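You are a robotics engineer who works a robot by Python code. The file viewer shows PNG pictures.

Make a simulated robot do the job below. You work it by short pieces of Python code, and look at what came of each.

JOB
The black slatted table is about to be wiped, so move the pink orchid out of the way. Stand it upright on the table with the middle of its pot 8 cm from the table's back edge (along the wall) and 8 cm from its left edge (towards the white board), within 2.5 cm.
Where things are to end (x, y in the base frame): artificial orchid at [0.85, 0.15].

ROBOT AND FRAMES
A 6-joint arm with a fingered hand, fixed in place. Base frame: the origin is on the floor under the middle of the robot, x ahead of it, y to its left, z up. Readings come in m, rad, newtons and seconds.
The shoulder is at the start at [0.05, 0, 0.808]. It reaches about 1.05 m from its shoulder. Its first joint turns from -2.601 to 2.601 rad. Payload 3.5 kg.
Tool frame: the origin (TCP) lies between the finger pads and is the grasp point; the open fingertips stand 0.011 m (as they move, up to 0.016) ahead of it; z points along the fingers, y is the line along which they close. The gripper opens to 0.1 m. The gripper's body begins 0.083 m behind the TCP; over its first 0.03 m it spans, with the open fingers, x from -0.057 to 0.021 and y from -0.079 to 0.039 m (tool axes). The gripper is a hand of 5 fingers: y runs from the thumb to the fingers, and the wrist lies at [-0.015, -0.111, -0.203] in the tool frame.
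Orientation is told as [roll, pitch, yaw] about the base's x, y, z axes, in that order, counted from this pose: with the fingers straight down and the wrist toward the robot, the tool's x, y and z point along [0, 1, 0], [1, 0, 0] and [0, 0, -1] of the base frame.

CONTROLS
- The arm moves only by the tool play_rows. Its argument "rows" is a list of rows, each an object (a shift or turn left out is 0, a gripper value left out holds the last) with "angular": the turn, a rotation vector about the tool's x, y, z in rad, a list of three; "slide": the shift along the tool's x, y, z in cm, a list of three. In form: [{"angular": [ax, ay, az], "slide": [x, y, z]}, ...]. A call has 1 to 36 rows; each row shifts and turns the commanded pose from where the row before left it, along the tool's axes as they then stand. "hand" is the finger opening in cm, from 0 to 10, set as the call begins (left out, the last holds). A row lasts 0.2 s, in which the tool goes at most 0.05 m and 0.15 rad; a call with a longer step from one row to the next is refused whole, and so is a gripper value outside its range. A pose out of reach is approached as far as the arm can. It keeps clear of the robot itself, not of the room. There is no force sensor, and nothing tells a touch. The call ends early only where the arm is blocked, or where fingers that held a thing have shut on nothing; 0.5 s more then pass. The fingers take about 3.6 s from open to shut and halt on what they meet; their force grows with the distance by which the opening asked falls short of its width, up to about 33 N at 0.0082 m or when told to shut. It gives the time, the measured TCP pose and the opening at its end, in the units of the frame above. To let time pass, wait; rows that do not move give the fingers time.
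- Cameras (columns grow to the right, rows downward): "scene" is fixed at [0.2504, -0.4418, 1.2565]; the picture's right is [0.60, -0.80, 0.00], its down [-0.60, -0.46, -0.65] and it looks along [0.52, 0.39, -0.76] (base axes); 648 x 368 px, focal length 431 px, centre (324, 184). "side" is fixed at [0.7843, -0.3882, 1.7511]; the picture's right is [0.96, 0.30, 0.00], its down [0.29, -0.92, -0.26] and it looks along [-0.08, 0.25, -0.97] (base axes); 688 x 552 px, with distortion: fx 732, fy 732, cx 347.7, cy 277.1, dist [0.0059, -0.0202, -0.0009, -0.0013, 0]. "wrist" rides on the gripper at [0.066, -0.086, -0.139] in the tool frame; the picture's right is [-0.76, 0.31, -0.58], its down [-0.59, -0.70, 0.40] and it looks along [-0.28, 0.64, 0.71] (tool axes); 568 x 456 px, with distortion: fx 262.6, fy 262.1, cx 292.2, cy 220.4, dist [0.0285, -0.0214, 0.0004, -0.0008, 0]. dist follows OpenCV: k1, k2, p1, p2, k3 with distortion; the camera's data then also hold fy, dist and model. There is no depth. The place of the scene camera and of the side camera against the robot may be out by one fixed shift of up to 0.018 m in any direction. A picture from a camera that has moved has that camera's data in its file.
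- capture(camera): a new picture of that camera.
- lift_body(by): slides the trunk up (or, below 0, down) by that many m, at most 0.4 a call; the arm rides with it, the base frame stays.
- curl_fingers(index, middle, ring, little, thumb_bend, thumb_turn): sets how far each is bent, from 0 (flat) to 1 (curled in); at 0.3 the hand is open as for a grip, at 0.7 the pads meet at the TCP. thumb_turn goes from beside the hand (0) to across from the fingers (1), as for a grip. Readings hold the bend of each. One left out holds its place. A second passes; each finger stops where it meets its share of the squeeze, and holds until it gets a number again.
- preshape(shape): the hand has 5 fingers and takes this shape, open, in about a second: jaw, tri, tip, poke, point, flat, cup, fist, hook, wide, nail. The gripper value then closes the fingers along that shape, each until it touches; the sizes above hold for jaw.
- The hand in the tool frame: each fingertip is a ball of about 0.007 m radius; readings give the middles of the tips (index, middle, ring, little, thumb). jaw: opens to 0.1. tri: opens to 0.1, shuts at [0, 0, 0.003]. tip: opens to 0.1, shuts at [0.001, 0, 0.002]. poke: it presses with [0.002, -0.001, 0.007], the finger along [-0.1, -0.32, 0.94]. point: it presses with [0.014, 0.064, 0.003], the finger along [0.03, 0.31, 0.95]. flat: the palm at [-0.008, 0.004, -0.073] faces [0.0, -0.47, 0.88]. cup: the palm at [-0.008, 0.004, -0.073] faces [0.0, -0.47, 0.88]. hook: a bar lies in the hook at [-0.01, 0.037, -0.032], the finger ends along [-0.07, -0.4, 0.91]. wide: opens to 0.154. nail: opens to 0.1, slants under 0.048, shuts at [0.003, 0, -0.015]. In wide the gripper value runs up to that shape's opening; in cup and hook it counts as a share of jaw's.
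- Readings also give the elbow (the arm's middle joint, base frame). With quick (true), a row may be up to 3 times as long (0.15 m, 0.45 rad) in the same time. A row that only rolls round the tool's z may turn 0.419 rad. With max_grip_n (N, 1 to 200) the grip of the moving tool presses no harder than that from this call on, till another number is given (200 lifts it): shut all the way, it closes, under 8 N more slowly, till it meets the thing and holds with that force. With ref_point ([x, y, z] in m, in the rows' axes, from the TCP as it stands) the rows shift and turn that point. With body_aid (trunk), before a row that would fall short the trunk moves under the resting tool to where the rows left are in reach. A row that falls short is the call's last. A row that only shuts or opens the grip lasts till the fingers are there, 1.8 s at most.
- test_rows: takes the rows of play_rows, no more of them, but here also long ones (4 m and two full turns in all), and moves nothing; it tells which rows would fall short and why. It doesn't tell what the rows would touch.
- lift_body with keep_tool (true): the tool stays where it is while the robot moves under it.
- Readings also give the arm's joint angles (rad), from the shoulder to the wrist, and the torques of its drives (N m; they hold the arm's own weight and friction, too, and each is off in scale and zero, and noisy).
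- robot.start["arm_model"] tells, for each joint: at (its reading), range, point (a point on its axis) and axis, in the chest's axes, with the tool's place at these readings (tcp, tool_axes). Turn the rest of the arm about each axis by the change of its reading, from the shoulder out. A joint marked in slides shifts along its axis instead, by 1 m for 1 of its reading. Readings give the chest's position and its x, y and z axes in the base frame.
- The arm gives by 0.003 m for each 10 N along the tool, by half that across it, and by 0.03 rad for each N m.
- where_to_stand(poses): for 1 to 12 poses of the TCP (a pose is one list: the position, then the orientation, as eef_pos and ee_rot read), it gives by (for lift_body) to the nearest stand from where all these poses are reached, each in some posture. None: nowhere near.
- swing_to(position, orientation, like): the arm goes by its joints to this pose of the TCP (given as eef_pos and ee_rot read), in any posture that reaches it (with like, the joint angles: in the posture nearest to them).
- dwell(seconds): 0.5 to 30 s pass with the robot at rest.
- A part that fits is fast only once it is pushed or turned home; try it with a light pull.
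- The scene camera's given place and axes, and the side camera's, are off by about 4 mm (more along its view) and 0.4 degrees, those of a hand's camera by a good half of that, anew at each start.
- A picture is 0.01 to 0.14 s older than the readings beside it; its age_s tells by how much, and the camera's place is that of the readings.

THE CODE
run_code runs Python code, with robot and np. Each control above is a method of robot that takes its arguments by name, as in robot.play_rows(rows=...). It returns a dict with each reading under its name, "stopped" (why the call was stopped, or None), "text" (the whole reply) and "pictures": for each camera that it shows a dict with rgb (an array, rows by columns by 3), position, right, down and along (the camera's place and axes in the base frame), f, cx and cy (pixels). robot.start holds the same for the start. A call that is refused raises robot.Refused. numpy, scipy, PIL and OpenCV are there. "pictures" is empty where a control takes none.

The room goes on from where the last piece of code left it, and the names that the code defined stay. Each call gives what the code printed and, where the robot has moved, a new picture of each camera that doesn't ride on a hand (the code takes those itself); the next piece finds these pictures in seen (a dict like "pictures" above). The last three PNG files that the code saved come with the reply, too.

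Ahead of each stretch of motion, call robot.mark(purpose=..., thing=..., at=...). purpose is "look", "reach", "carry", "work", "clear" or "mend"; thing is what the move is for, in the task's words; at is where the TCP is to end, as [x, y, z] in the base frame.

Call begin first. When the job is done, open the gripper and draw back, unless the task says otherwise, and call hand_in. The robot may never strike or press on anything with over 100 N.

Request:
begin()

```text
The code runs in /workdir/runs/start0.
time: 0.0
eef_pos: [0.7391, -0.0783, 0.7]
ee_rot: [0.0, 0.0, 0.0]
finger_gap: 0.1
shape: jaw
bend: [0.3, 0.3, 0.3, 0.3, 0.3, 0.98]
fingertips: [[0.0059, 0.0554, 0.0], [-0.0111, 0.0571, 0.0041], [-0.0285, 0.0582, 0.0005], [-0.0432, 0.0526, -0.0214], [-0.0005, -0.058, 0.0027]]
joint angles: [0.161, 1.733, 0.0, 0.113, 0.108, -1.096, -0.178]
joint torques: [0.44, 19.99, 1.14, 3.8, 0.26, 0.96, 0.2]
elbow: [0.5287, -0.0767, 0.8901]
trunk travel left (down, up): [-0.303, 0.407]
chest position: [0.0005, -0.0, 0.8079]
chest axes: [[1.0, -0.0002, -0.0008], [0.0002, 1.0, -0.0004], [0.0008, 0.0004, 1.0]]
at 0 s; pictures: scene, side
```

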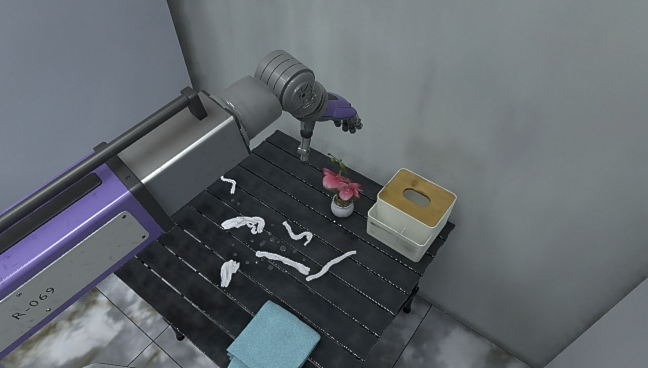

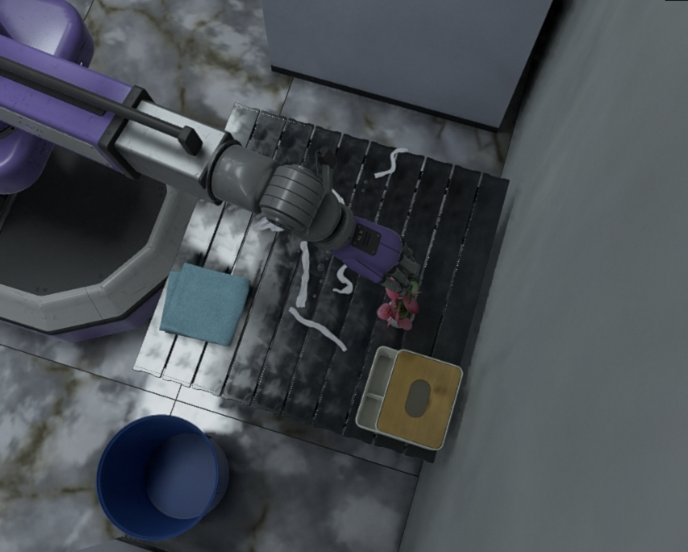

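```python
import cv2, json
from PIL import Image
S=robot.start
print({k:v for k,v in S.items() if k not in('pictures','text')})
P={}
for c in ['scene','side','wrist']:
    r=robot.capture(camera=c)
    P[c]=r['pictures'][c]
    print(c,{k:v for k,v in P[c].items() if k!='rgb'})
def crop(p,box,s,name):
    im=Image.fromarray(p['rgb']).crop(box)
    im=im.resize((im.width*s,im.height*s),Image.BICUBIC); im.save(name)
crop(P['scene'],(290,130,400,240),8,'a.png')
crop(P['side'],(350,250,460,360),8,'b.png')
crop(P['wrist'],(0,0,568,456),2,'c.png')
```

```text
{'stopped': None, 'time': 0.0, 'eef_pos': [0.7391, -0.0783, 0.7], 'ee_rot': [0.0, 0.0, 0.0], 'finger_gap': 0.1, 'shape': 'jaw', 'bend': [0.3, 0.3, 0.3, 0.3, 0.3, 0.98], 'fingertips': [[0.0059, 0.0554, 0.0], [-0.0111, 0.0571, 0.0041], [-0.0285, 0.0582, 0.0005], [-0.0432, 0.0526, -0.0214], [-0.0005, -0.058, 0.0027]], 'joint angles': [0.161, 1.733, 0.0, 0.113, 0.108, -1.096, -0.178], 'joint torques': [0.44, 19.99, 1.14, 3.8, 0.26, 0.96, 0.2], 'elbow': [0.5287, -0.0767, 0.8901], 'trunk travel left (down, up)': [-0.303, 0.407], 'chest position': [0.0005, -0.0, 0.8079], 'chest axes': [[1.0, -0.0002, -0.0008], [0.0002, 1.0, -0.0004], [0.0008, 0.0004, 1.0]], 'arm_model': {'at': [0.16057, 1.73311, 0.0, 0.11292, 0.10821, -1.09589, -0.17802], 'range': [[-2.56563, 2.56563], [0.66323, 2.40855], [0.0, 0.0], [0.0, 0.33161], [-2.86234, 2.86234], [-2.00713, 2.00713], [-3.00197, 3.00197]], 'point': [[0.0494, -0.0003, -0.1296], [0.0493, -0.0004, 0.0004], [0.4, -0.0572, 0.0588], [0.5294, -0.0782, 0.0804], [0.5294, -0.0782, 0.0804], [0.6268, -0.094, 0.0966], [0.666, -0.094, 0.0448]], 'axis': [[0.0008, 0.0004, -1.0], [-0.1599, -0.9871, -0.0006], [0.0, 0.0, 0.0], [0.974, -0.1579, 0.1624], [0.974, -0.1579, 0.1624], [-0.1417, -0.9841, -0.1072],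 [0.6025, 0.0002, -0.7981]], 'slides': [False, False, False, True, False, False, False], 'tcp': [0.7382, -0.0789, -0.1062], 'tool_axes': [[0.0003, 1.0, 0.0005], [1.0, -0.0003, 0.0009], [0.0009, 0.0005, -1.0]]}}
scene {'position': array([ 0.2504, -0.4418,  1.2565]), 'right': array([ 0.6033, -0.7975,  0.    ]), 'down': array([-0.6033, -0.4564, -0.654 ]), 'along': array([ 0.5216,  0.3945, -0.7565]), 'f': 430.9, 'cx': 324.0, 'cy': 184.0, 'age_s': 0.058}
side {'position': array([ 0.7843, -0.3882,  1.7511]), 'right': array([0.9554, 0.2953, 0.    ]), 'down': array([ 0.2852, -0.9228, -0.2589]), 'along': array([-0.0765,  0.2474, -0.9659]), 'f': 732.0, 'cx': 347.7, 'cy': 277.1, 'fy': 732.0, 'dist': array([ 0.0059, -0.0202, -0.0009, -0.0013,  0.    ]), 'model': 'radial', 'age_s': 0.053}
wrist {'position': array([ 0.6528, -0.0119,  0.8384]), 'right': array([ 0.3057, -0.7578,  0.5765]), 'down': array([-0.7046, -0.5872, -0.3983]), 'along': array([ 0.6404, -0.2845, -0.7135]), 'f': 262.6, 'cx': 292.2, 'cy': 220.4, 'fy': 262.1, 'dist': array([ 0.0285, -0.0214,  0.0004, -0.0008,  0.    ]), 'model': 'radial', 'age_s': 0.015}
at 0 s; pictures: a.png, b.png, c.png
```

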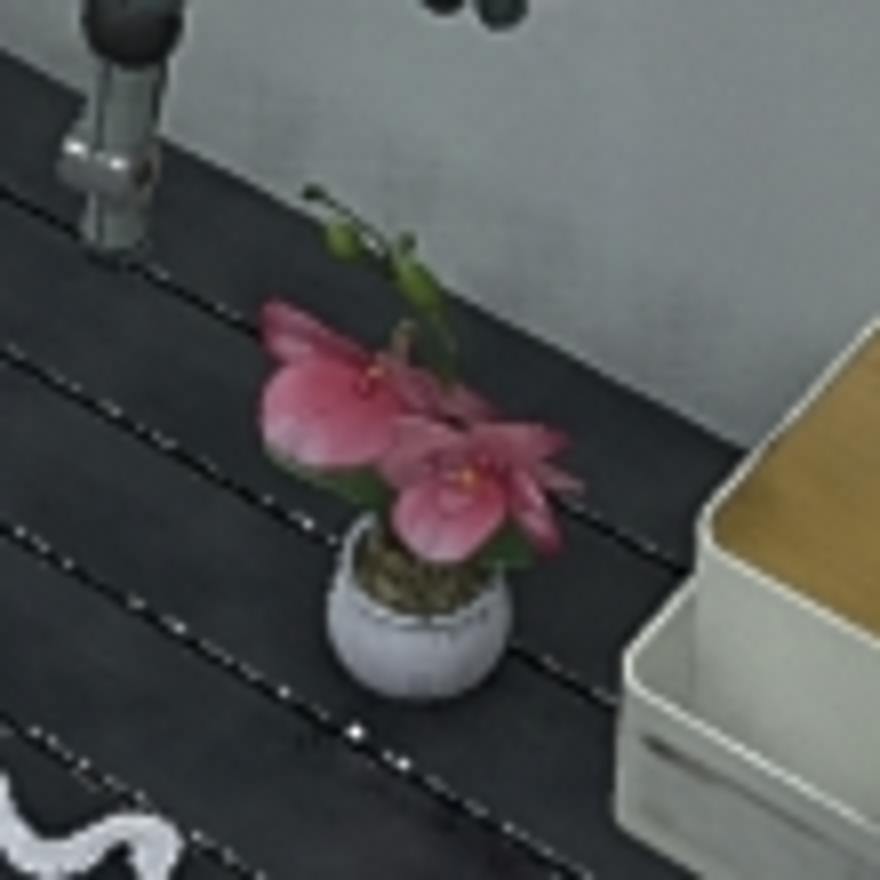

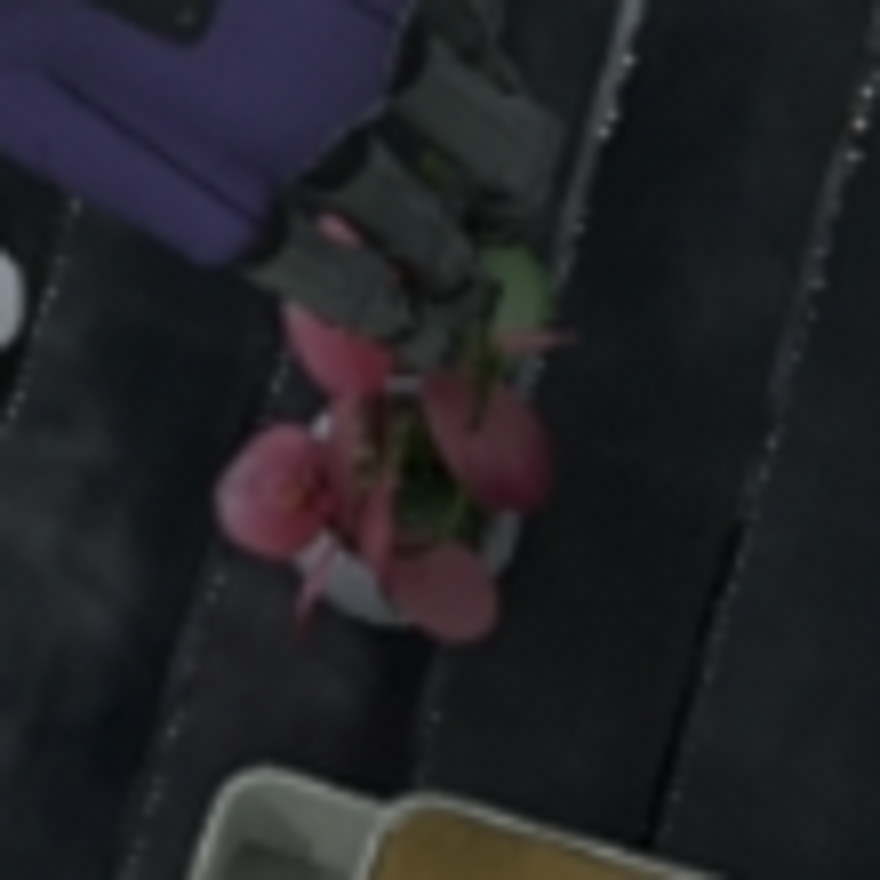

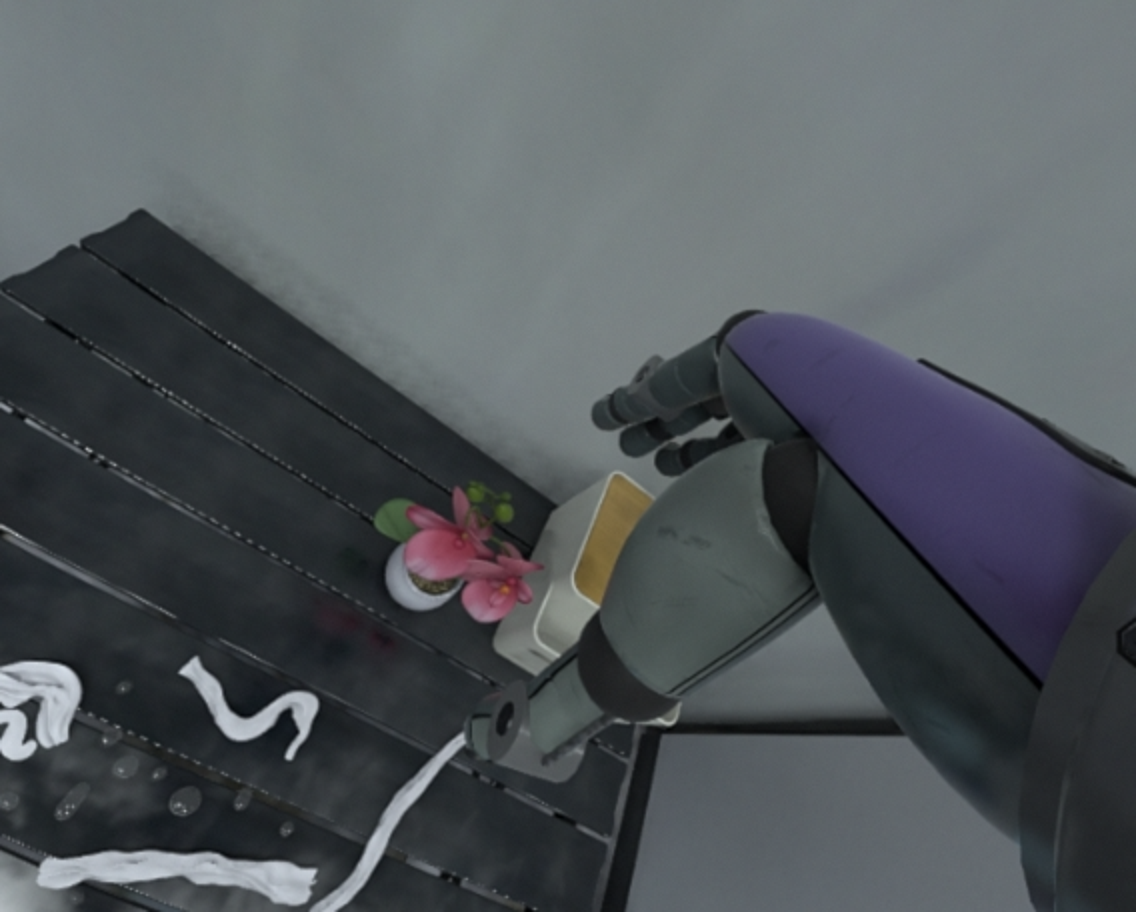

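```python
def ray(p,u,v):
    K=np.array([[p['f'],0,p['cx']],[0,p.get('fy',p['f']),p['cy']],[0,0,1.]])
    d=np.array(p.get('dist',np.zeros(5)),float)
    x,y=cv2.undistortPoints(np.array([[[u,v]]],float),K,d)[0,0]
    r=x*np.array(p['right'])+y*np.array(p['down'])+np.array(p['along'])
    return np.array(p['position']),r/np.linalg.norm(r)
def proj(p,X):
    X=np.atleast_2d(X).astype(float)
    K=np.array([[p['f'],0,p['cx']],[0,p.get('fy',p['f']),p['cy']],[0,0,1.]])
    d=np.array(p.get('dist',np.zeros(5)),float)
    R=np.array([p['right'],p['down'],p['along']])
    Y=(X-p['position'])@R.T
    return cv2.projectPoints(Y,np.zeros(3),np.zeros(3),K,d)[0][:,0]
def tri(obs):
    A=np.zeros((3,3));b=np.zeros(3);rs=[]
    for p,u,v in obs:
        o,r=ray(p,u,v);M=np.eye(3)-np.outer(r,r);A+=M;b+=M@o;rs.append((o,M))
    X=np.linalg.solve(A,b)
    return X.round(4),[round(float(np.linalg.norm(M@(X-o))),4) for o,M in rs]
def onz(p,u,v,z):
    o,r=ray(p,u,v);return (o+r*(z-o[2])/r[2]).round(4)
def cropg(p,box,s,name,g=0.7):
    a=(255*(p['rgb']/255.)**g).astype(np.uint8)
    im=Image.fromarray(a).crop(box)
    im=im.resize((im.width*s,im.height*s),Image.BICUBIC); im.save(name)
cropg(P['scene'],(180,100,480,368),4,'a.png')
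cropg(P['side'],(240,120,540,480),4,'b.png')
cropg(P['wrist'],(160,210,310,360),7,'c.png')
```

```text
at 0 s; pictures: a.png, b.png, c.png
```

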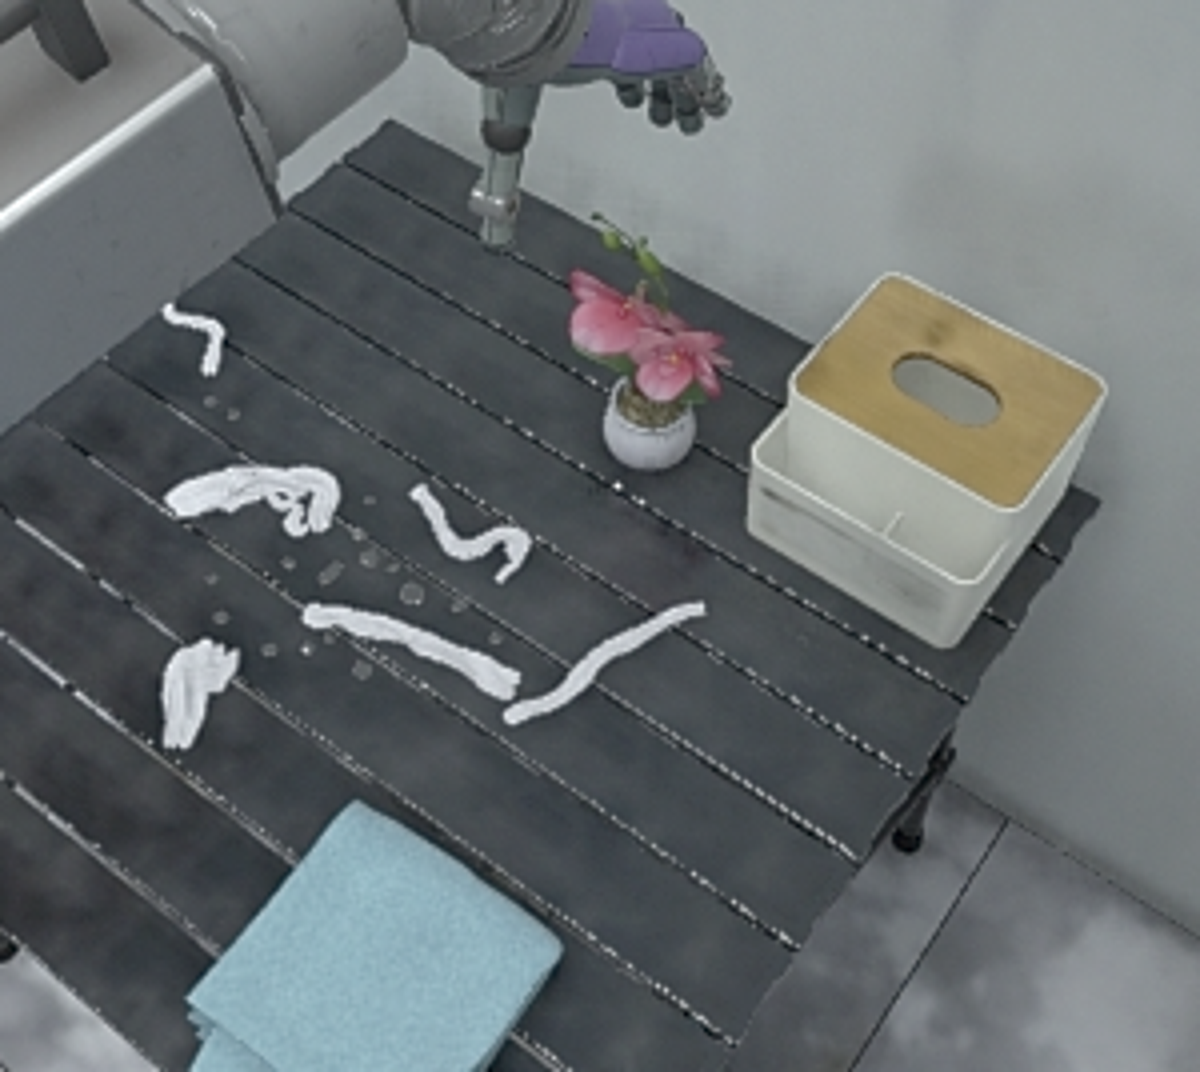

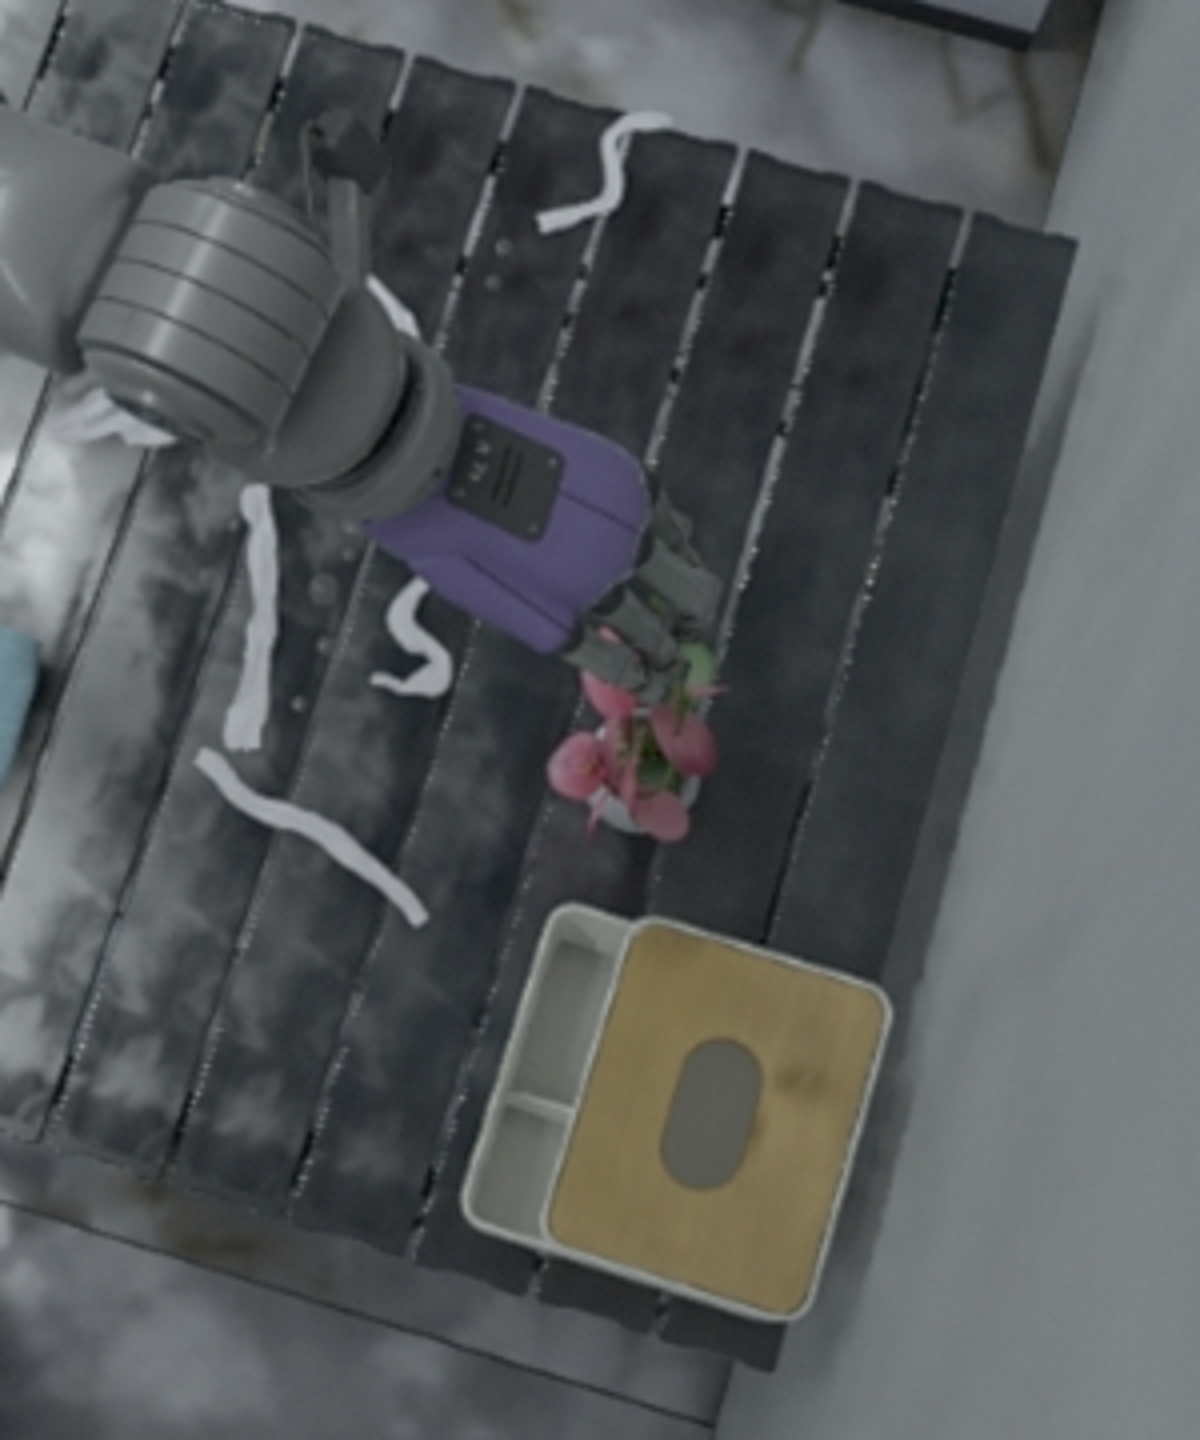

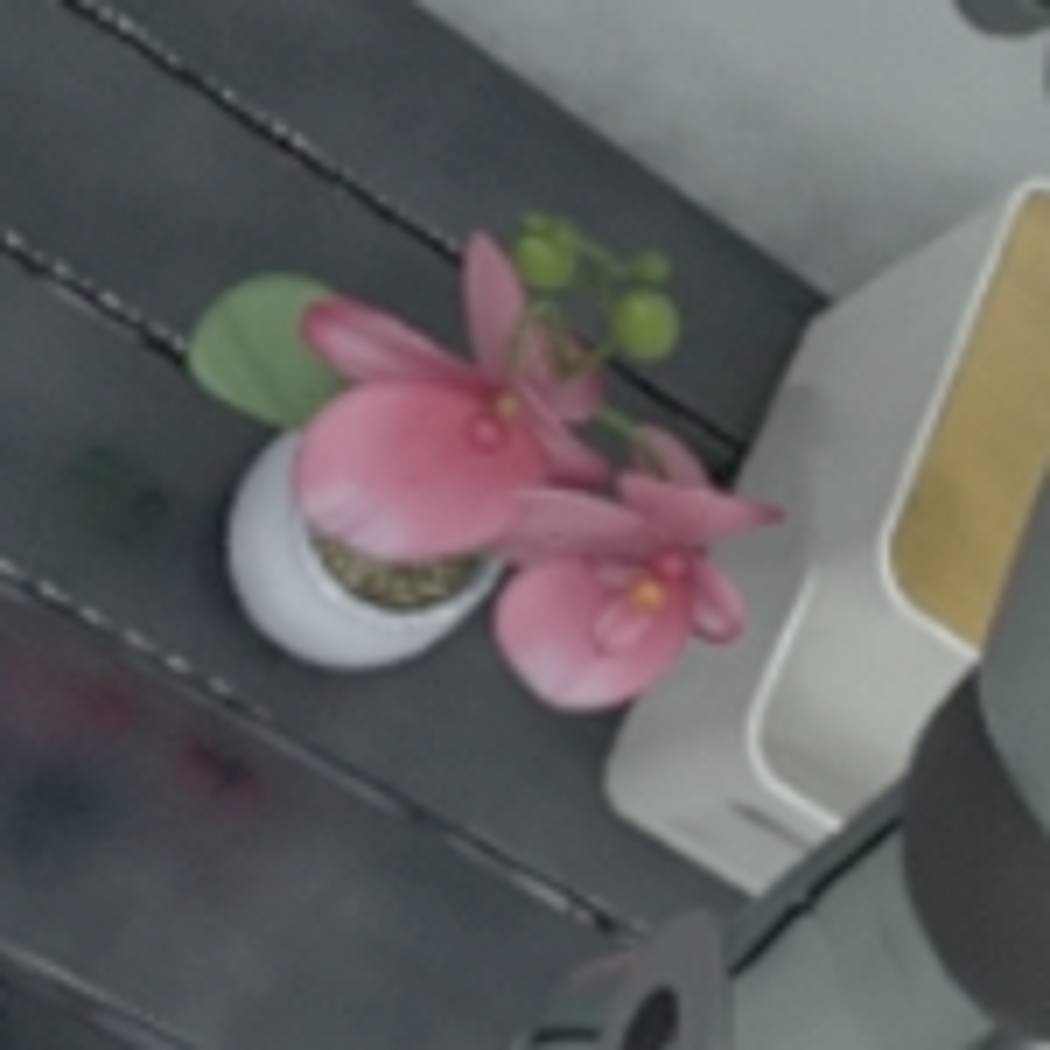

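```python
sc=lambda x,y:(P['scene'],180+x/4,100+y/4)
sd=lambda x,y:(P['side'],240+x/4,120+y/4)
wr=lambda x,y:(P['wrist'],x/2,y/2)
w7=lambda x,y:(P['wrist'],160+x/7,210+y/7)
s8=lambda x,y:(P['scene'],290+x/8,130+y/8)
d8=lambda x,y:(P['side'],350+x/8,250+y/8)
F={'cornerBL':[sc(390,119),sd(1078,241),wr(142,208)],
'gap1':[sc(343,160),sd(970,212),wr(79,244)],
'gap2':[sc(288,207),sd(857,180),wr(0,287)],
'cornerBR':[sc(1101,499),sd(774,1371)],
'S end':[sc(501,580),sd(373,681),wr(290,757)],
'long end':[sc(704,608),sd(422,921)],
'long end2':[sc(506,717),sd(201,753)],
'thick end':[sc(305,613),sd(256,486),wr(40,873)],
'drop':[sc(412,594),sd(322,589),wr(185,801)],
'drop2':[sc(496,637),sd(298,704),wr(287,829)],
'left smear':[sc(209,375),sd(540,224)],
'yellow':[s8(467,478),d8(298,497),w7(648,594)],
'yellow2':[s8(374,374),w7(507,406)],
'pot':[s8(420,615),d8(405,505),w7(365,540)],
'bud':[s8(420,285),w7(644,323)],
'bud2':[s8(342,240),w7(545,260)],
'budtip':[s8(312,193),w7(535,222)],
'petal tip':[s8(268,305),w7(305,315),d8(325,220)],
'petal tip r':[s8(582,488),w7(783,515)],
'leaf':[d8(510,250),w7(195,340)],
'box1':[sc(888,272),sd(886,993),wr(615,473)],
'box2':[sc(790,385),sd(640,922),wr(572,585)],
'box3':[sc(752,452),sd(560,908),wr(535,637)],
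}
for k,v in F.items():
    print(k,tri(v), [tri([v[i],v[j]]) for i in range(len(v)) for j in range(i)] if len(v)>2 else '')
```

```text
cornerBL (array([0.9249, 0.2329, 0.4191]), [0.0104, 0.0019, 0.0118]) [(array([0.925 , 0.2406, 0.4022]), [0.0006, 0.0006]), (array([0.9802, 0.2839, 0.345 ]), [0.0091, 0.0091]), (array([0.9201, 0.2206, 0.4469]), [0.0002, 0.0002])]
gap1 (array([0.8721, 0.2332, 0.4159]), [0.0086, 0.0032, 0.0109]) [(array([0.8703, 0.2383, 0.4039]), [0.0014, 0.0014]), (array([0.9252, 0.2888, 0.3343]), [0.0053, 0.0053]), (array([0.8671, 0.2189, 0.4477]), [0.0003, 0.0003])]
gap2 (array([0.8164, 0.2359, 0.4106]), [0.0078, 0.0047, 0.0114]) [(array([0.8126, 0.2386, 0.4023]), [0.0018, 0.0018]), (array([0.8573, 0.286 , 0.337 ]), [0.0027, 0.0027]), (array([0.811, 0.216, 0.453]), [0.0007, 0.0007])]
cornerBR (array([ 0.9255, -0.3273,  0.4041]), [0.0016, 0.0016]) 
S end (array([ 0.6627, -0.0803,  0.4133]), [0.0048, 0.0035, 0.0079]) [(array([ 0.6596, -0.0774,  0.4087]), [0.0004, 0.0004]), (array([ 0.6651, -0.0809,  0.4085]), [0.0061, 0.0061]), (array([ 0.6654, -0.0816,  0.4335]), [0.0038, 0.0038])]
long end (array([ 0.7157, -0.1804,  0.4072]), [0.0013, 0.0013]) 
long end2 (array([ 0.5929, -0.1343,  0.4079]), [0.0004, 0.0004]) 
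thick end (array([ 0.5781, -0.003 ,  0.4067]), [0.0029, 0.0025, 0.0052]) [(array([ 5.762e-01, -5.000e-04,  4.051e-01]), [0.0001, 0.0001]), (array([ 0.5789, -0.0035,  0.4047]), [0.004, 0.004]), (array([ 0.5822, -0.0065,  0.4255]), [0.0028, 0.0028])]
drop (array([ 0.6255, -0.0431,  0.4075]), [0.0036, 0.0036, 0.0069]) [(array([ 0.6226, -0.0409,  0.4057]), [0.0006, 0.0006]), (array([ 0.6277, -0.0434,  0.403 ]), [0.005, 0.005]), (array([ 0.6289, -0.0455,  0.4285]), [0.0038, 0.0038])]
drop2 (array([ 0.6316, -0.1014,  0.4122]), [0.0045, 0.0032, 0.0072]) [(array([ 0.629 , -0.0982,  0.4071]), [0.0004, 0.0004]), (array([ 0.6332, -0.1024,  0.4086]), [0.0056, 0.0056]), (array([ 0.6349, -0.102 ,  0.4295]), [0.0035, 0.0035])]
left smear (array([0.6685, 0.1691, 0.4065]), [0.0004, 0.0004]) 
yellow (array([ 0.7721, -0.1187,  0.5405]), [0.0075, 0.0024, 0.0089]) [(array([ 0.7705, -0.1151,  0.5297]), [0.0006, 0.0006]), (array([ 0.775 , -0.1195,  0.5367]), [0.008, 0.008]), (array([ 0.773 , -0.1182,  0.5547]), [0.003, 0.003])]
yellow2 (array([ 0.7872, -0.0793,  0.542 ]), [0.0085, 0.0085]) 
pot (array([ 0.7945, -0.0911,  0.4351]), [0.0075, 0.0034, 0.0088]) [(array([ 0.7937, -0.0862,  0.4223]), [0.0013, 0.0013]), (array([ 0.7975, -0.0924,  0.4299]), [0.0078, 0.0078]), (array([ 0.7943, -0.0915,  0.4558]), [0.0016, 0.0016])]
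bud (array([ 0.7972, -0.0857,  0.5743]), [0.0081, 0.0081]) 
bud2 (array([ 0.791 , -0.0639,  0.5836]), [0.0083, 0.0083]) 
budtip (array([ 0.7862, -0.0565,  0.6005]), [0.0077, 0.0077]) 
petal tip (array([ 0.7678, -0.0519,  0.5632]), [0.0028, 0.0151, 0.0139]) [(array([ 0.7831, -0.0425,  0.5461]), [0.0051, 0.0051]), (array([ 0.758 , -0.0617,  0.5729]), [0.0044, 0.0044]), (array([ 0.7681, -0.0528,  0.568 ]), [0.0144, 0.0144])]
petal tip r (array([ 0.8038, -0.1413,  0.5257]), [0.0117, 0.0117]) 
leaf (array([ 0.7993, -0.0368,  0.4873]), [0.0003, 0.0003]) 
box1 (array([ 0.9163, -0.171 ,  0.5236]), [0.0091, 0.0021, 0.0086]) [(array([ 0.9188, -0.1672,  0.5072]), [0.0013, 0.0013]), (array([ 0.9167, -0.1722,  0.5228]), [0.0088, 0.0088]), (array([ 0.9164, -0.1698,  0.5351]), [0.0014, 0.0014])]
box2 (array([ 0.8107, -0.1713,  0.5198]), [0.0078, 0.0019, 0.0086]) [(array([ 0.81  , -0.1682,  0.5077]), [0.0006, 0.0006]), (array([ 0.8129, -0.1724,  0.5171]), [0.0081, 0.0081]), (array([ 0.8116, -0.1702,  0.5318]), [0.0028, 0.0028])]
box3 (array([ 0.7763, -0.1713,  0.493 ]), [0.007, 0.0021, 0.0079]) [(array([ 0.7754, -0.168 ,  0.4819]), [0.0006, 0.0006]), (array([ 0.7782, -0.1725,  0.4902]), [0.0073, 0.0073]), (array([ 0.7775, -0.1703,  0.5055]), [0.0025, 0.0025])]
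at 0 s; pictures: none, as the robot has not moved
```

```python
from scipy.spatial.transform import Rotation as Rot
from scipy.optimize import least_squares
from PIL import ImageDraw
R0=np.array([[0,1,0],[1,0,0],[0,0,-1.]]).T
def Rof(rpy): return Rot.from_euler('xyz',rpy).as_matrix()@R0
def rpyof(R): return Rot.from_matrix(R@R0.T).as_euler('xyz')
tips=np.array(S['eef_pos'])+np.array(S['fingertips'])@Rof(S['ee_rot']).T
print(tips)
def adj(p,dp,dr):
    q=dict(p);Rm=Rot.from_rotvec(dr).as_matrix()
    q['position']=np.array(p['position'])+dp
    for k in('right','down','along'):q[k]=Rm@np.array(p[k])
    return q
names=[k for k in F if k not in('petal tip','petal tip r','leaf','pot')]
def cname(p): return [c for c in P if P[c] is p][0]
def cams(x):
    return {'scene':adj(P['scene'],x[0:3]+x[3:6],x[6:9]),'side':adj(P['side'],x[0:3]+x[9:12],x[12:15]),'wrist':adj(P['wrist'],x[15:18],x[18:21])}
def res(x):
    C=cams(x);r=[]
    for i,k in enumerate(names):
        X=x[21+3*i:24+3*i]
        for p,u,v in F[k]:
            r+=list((proj(C[cname(p)],X)[0]-[u,v])/(1.2 if k.startswith('box') else 0.6))
    r+=list(x[0:3]/0.011)+list(x[3:6]/0.003)+list(x[6:9]/0.005)+list(x[9:12]/0.003)+list(x[12:15]/0.005)+list(x[15:18]/0.002)+list(x[18:21]/0.003)
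    return np.array(r)
x0=np.concatenate([np.zeros(21)]+[tri(F[k])[0] for k in names])
sol=least_squares(res,x0,loss='soft_l1')
print(sol.x[:21].reshape(-1,3).round(4),sol.cost)
for i,k in enumerate(names):print(k,sol.x[21+3*i:24+3*i].round(4))
C=cams(sol.x)
def overlay(p,box,s,name,sets,g=0.7):
    a=(255*(p['rgb']/255.)**g).astype(np.uint8)
    im=Image.fromarray(a).crop(box); im=im.resize((im.width*s,im.height*s),Image.BICUBIC)
    d=ImageDraw.Draw(im)
    for q,X,col in sets:
        for u,v in proj(q,X):
            u=(u-box[0])*s;v=(v-box[1])*s
            d.ellipse([u-2,v-2,u+2,v+2],fill=col)
    im.save(name)
overlay(P['scene'],(280,80,380,180),8,'a.png',[(P['scene'],tips,'red'),(C['scene'],tips,'lime')])
overlay(P['side'],(340,210,440,310),8,'b.png',[(P['side'],tips,'red'),(C['side'],tips,'lime')])
overlay(P['wrist'],(200,150,450,400),4,'c.png',[(P['wrist'],tips,'red'),(C['wrist'],tips,'lime')])
```

```text
[[ 0.7945 -0.0724  0.7   ]
 [ 0.7962 -0.0894  0.6959]
 [ 0.7973 -0.1068  0.6995]
 [ 0.7917 -0.1215  0.7214]
 [ 0.6811 -0.0788  0.6973]]
[[ 0.0071 -0.0005  0.0038]
 [ 0.0009  0.0001 -0.0003]
 [ 0.0045 -0.0082 -0.0013]
 [-0.0004 -0.0002  0.0005]
 [ 0.      0.0007 -0.0025]
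 [-0.0002  0.     -0.0001]
 [-0.0013  0.0017  0.0012]] 5.162064284889293
cornerBL [0.9296 0.23   0.4299]
gap1 [0.8758 0.2289 0.4291]
gap2 [0.8193 0.2285 0.4291]
cornerBR [ 0.9293 -0.3278  0.4279]
S end [ 0.6681 -0.0813  0.4315]
long end [ 0.7228 -0.1829  0.4305]
long end2 [ 0.6018 -0.1376  0.4312]
thick end [ 0.5852 -0.0072  0.4312]
drop [ 0.6317 -0.0453  0.4285]
drop2 [ 0.6376 -0.1018  0.4301]
left smear [0.6771 0.1611 0.4305]
yellow [ 0.777  -0.1186  0.5497]
yellow2 [ 0.7884 -0.0793  0.5564]
bud [ 0.799  -0.0853  0.5859]
bud2 [ 0.7924 -0.0641  0.596 ]
budtip [ 0.7874 -0.0567  0.6123]
box1 [ 0.9222 -0.1709  0.5298]
box2 [ 0.8158 -0.171   0.5277]
box3 [ 0.781  -0.1708  0.5023]
at 0 s; pictures: a.png, b.png, c.png
```

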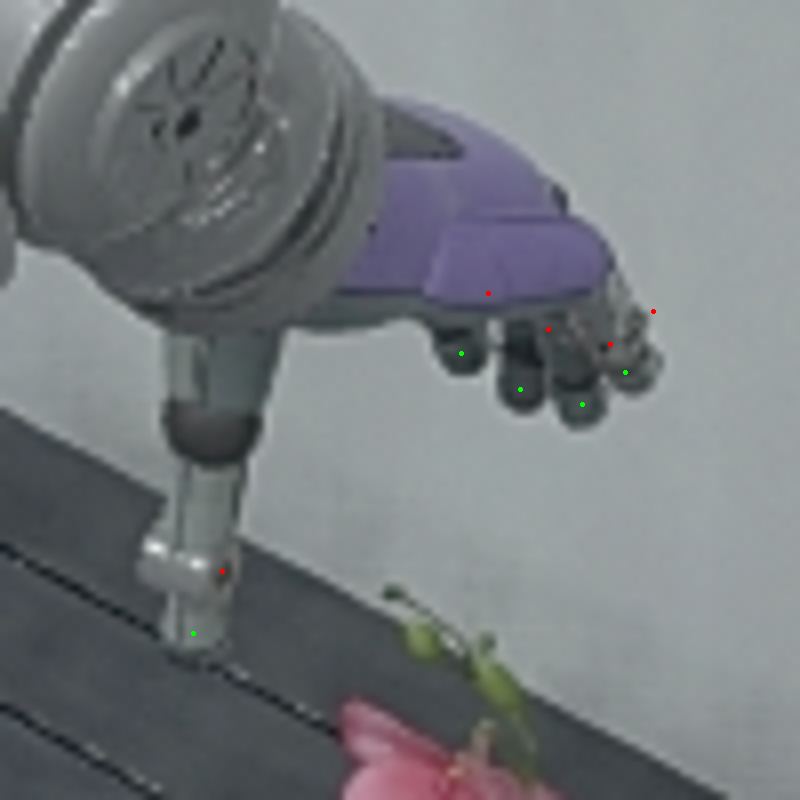

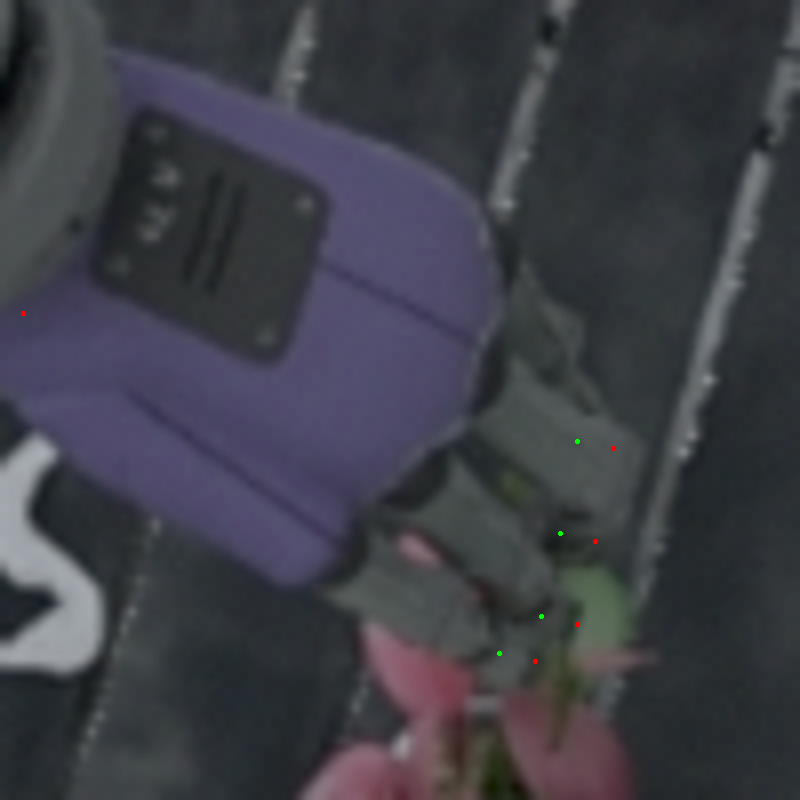

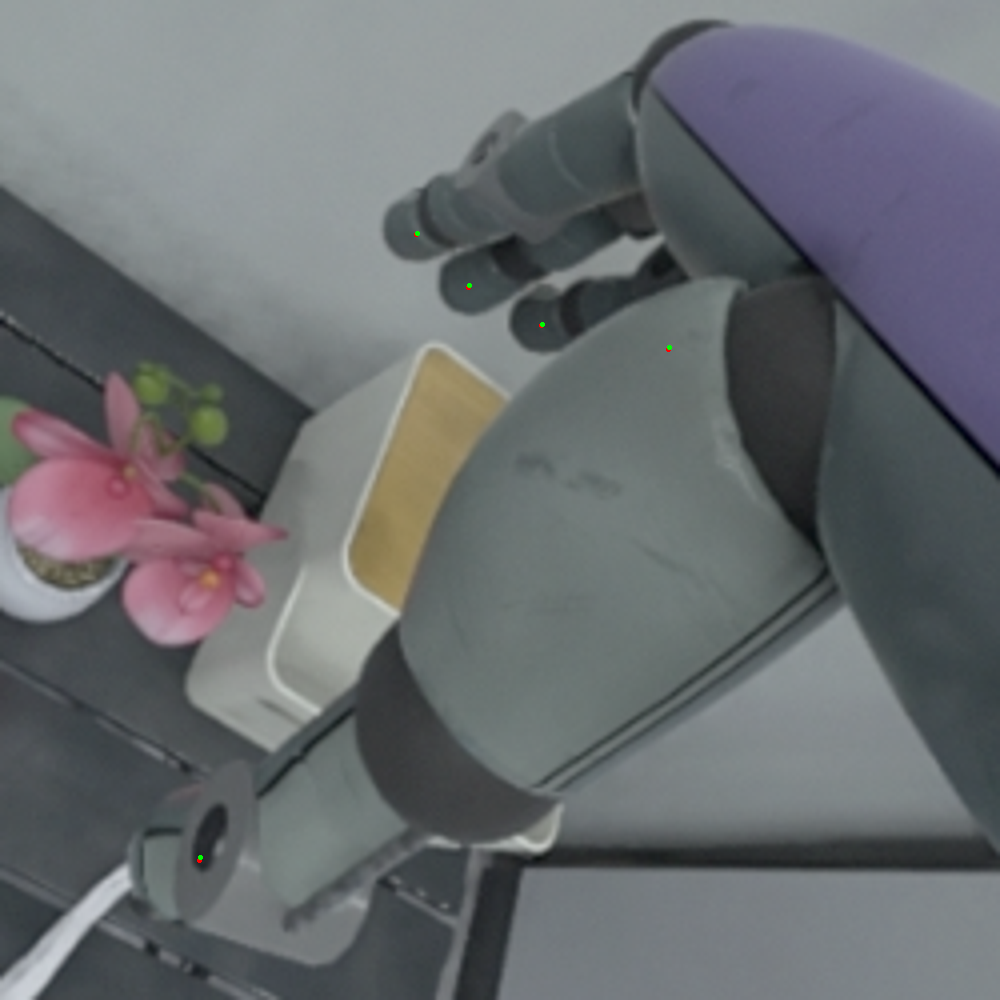

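```python
tipobs=[(0,461,352),(1,521,388),(2,581,405),(3,632,370),(4,192,632)]
def res2(x):
    r=list(res(x));C=cams(x)
    for i,u,v in tipobs:
        r+=list((proj(C['scene'],tips[i])[0]-[280+u/8,80+v/8])/0.7)
    return np.array(r)
sol=least_squares(res2,sol.x,loss='soft_l1');C=cams(sol.x)
print(sol.x[:21].reshape(-1,3).round(4),sol.cost)
cov=np.linalg.inv(sol.jac.T@sol.jac);sdv=np.sqrt(np.diag(cov))
for i,k in enumerate(names):print(k,sol.x[21+3*i:24+3*i].round(4),sdv[21+3*i:24+3*i].round(4))
def T(obs): return tri([(C[cname(p)],u,v) for p,u,v in obs])
for k in('petal tip','petal tip r','leaf','pot'):print(k,T(F[k]))
print(T([s8(268,305),w7(305,315)]))
cropg(P['scene'],(315,170,375,225),16,'a.png')
cropg(P['side'],(370,275,430,335),16,'b.png',0.55)
cropg(P['wrist'],(180,240,255,315),13,'c.png')
```

```text
[[ 0.0074 -0.0002  0.0022]
 [ 0.001   0.0001 -0.0003]
 [ 0.0048 -0.0087 -0.0012]
 [-0.0005 -0.0001  0.0004]
 [ 0.      0.001  -0.0024]
 [-0.0002 -0.0001 -0.0004]
 [-0.0015  0.0016  0.0011]] 5.850353034195059
cornerBL [0.9292 0.2294 0.4304] [0.003  0.0038 0.0053]
gap1 [0.8755 0.2283 0.4295] [0.0027 0.0039 0.0054]
gap2 [0.819  0.2279 0.4296] [0.0024 0.004  0.0058]
cornerBR [ 0.9289 -0.3275  0.4282] [0.0028 0.0025 0.0053]
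S end [ 0.6681 -0.0814  0.4318] [0.0017 0.0017 0.004 ]
long end [ 0.7227 -0.1828  0.4308] [0.002  0.002  0.0048]
long end2 [ 0.6019 -0.1376  0.4316] [0.0021 0.002  0.0049]
thick end [ 0.5853 -0.0074  0.4315] [0.0019 0.0019 0.0041]
drop [ 0.6317 -0.0454  0.4288] [0.0018 0.0018 0.0041]
drop2 [ 0.6376 -0.1019  0.4304] [0.0018 0.0017 0.0039]
left smear [0.6771 0.1606 0.4309] [0.002  0.0035 0.0055]
yellow [ 0.7769 -0.1186  0.5498] [0.0018 0.0015 0.0029]
yellow2 [ 0.7882 -0.0794  0.5565] [0.0021 0.0016 0.0034]
bud [ 0.7989 -0.0854  0.586 ] [0.0021 0.0015 0.0031]
bud2 [ 0.7923 -0.0642  0.596 ] [0.0021 0.0015 0.0031]
budtip [ 0.7872 -0.0568  0.6122] [0.0023 0.0015 0.0032]
box1 [ 0.9219 -0.1709  0.53  ] [0.003  0.002  0.0042]
box2 [ 0.8156 -0.1709  0.5279] [0.0023 0.0019 0.0039]
box3 [ 0.7809 -0.1708  0.5025] [0.0023 0.002  0.0043]
petal tip (array([ 0.7721, -0.0528,  0.5735]), [0.0047, 0.0114, 0.0138])
petal tip r (array([ 0.8061, -0.1401,  0.5373]), [0.0033, 0.0033])
leaf (array([ 0.8042, -0.0359,  0.4779]), [0.0024, 0.0024])
pot (array([ 0.7985, -0.0916,  0.4482]), [0.0002, 0.0015, 0.0013])
(array([ 0.7823, -0.044 ,  0.5634]), [0.0028, 0.0028])
at 0 s; pictures: a.png, b.png, c.png
```

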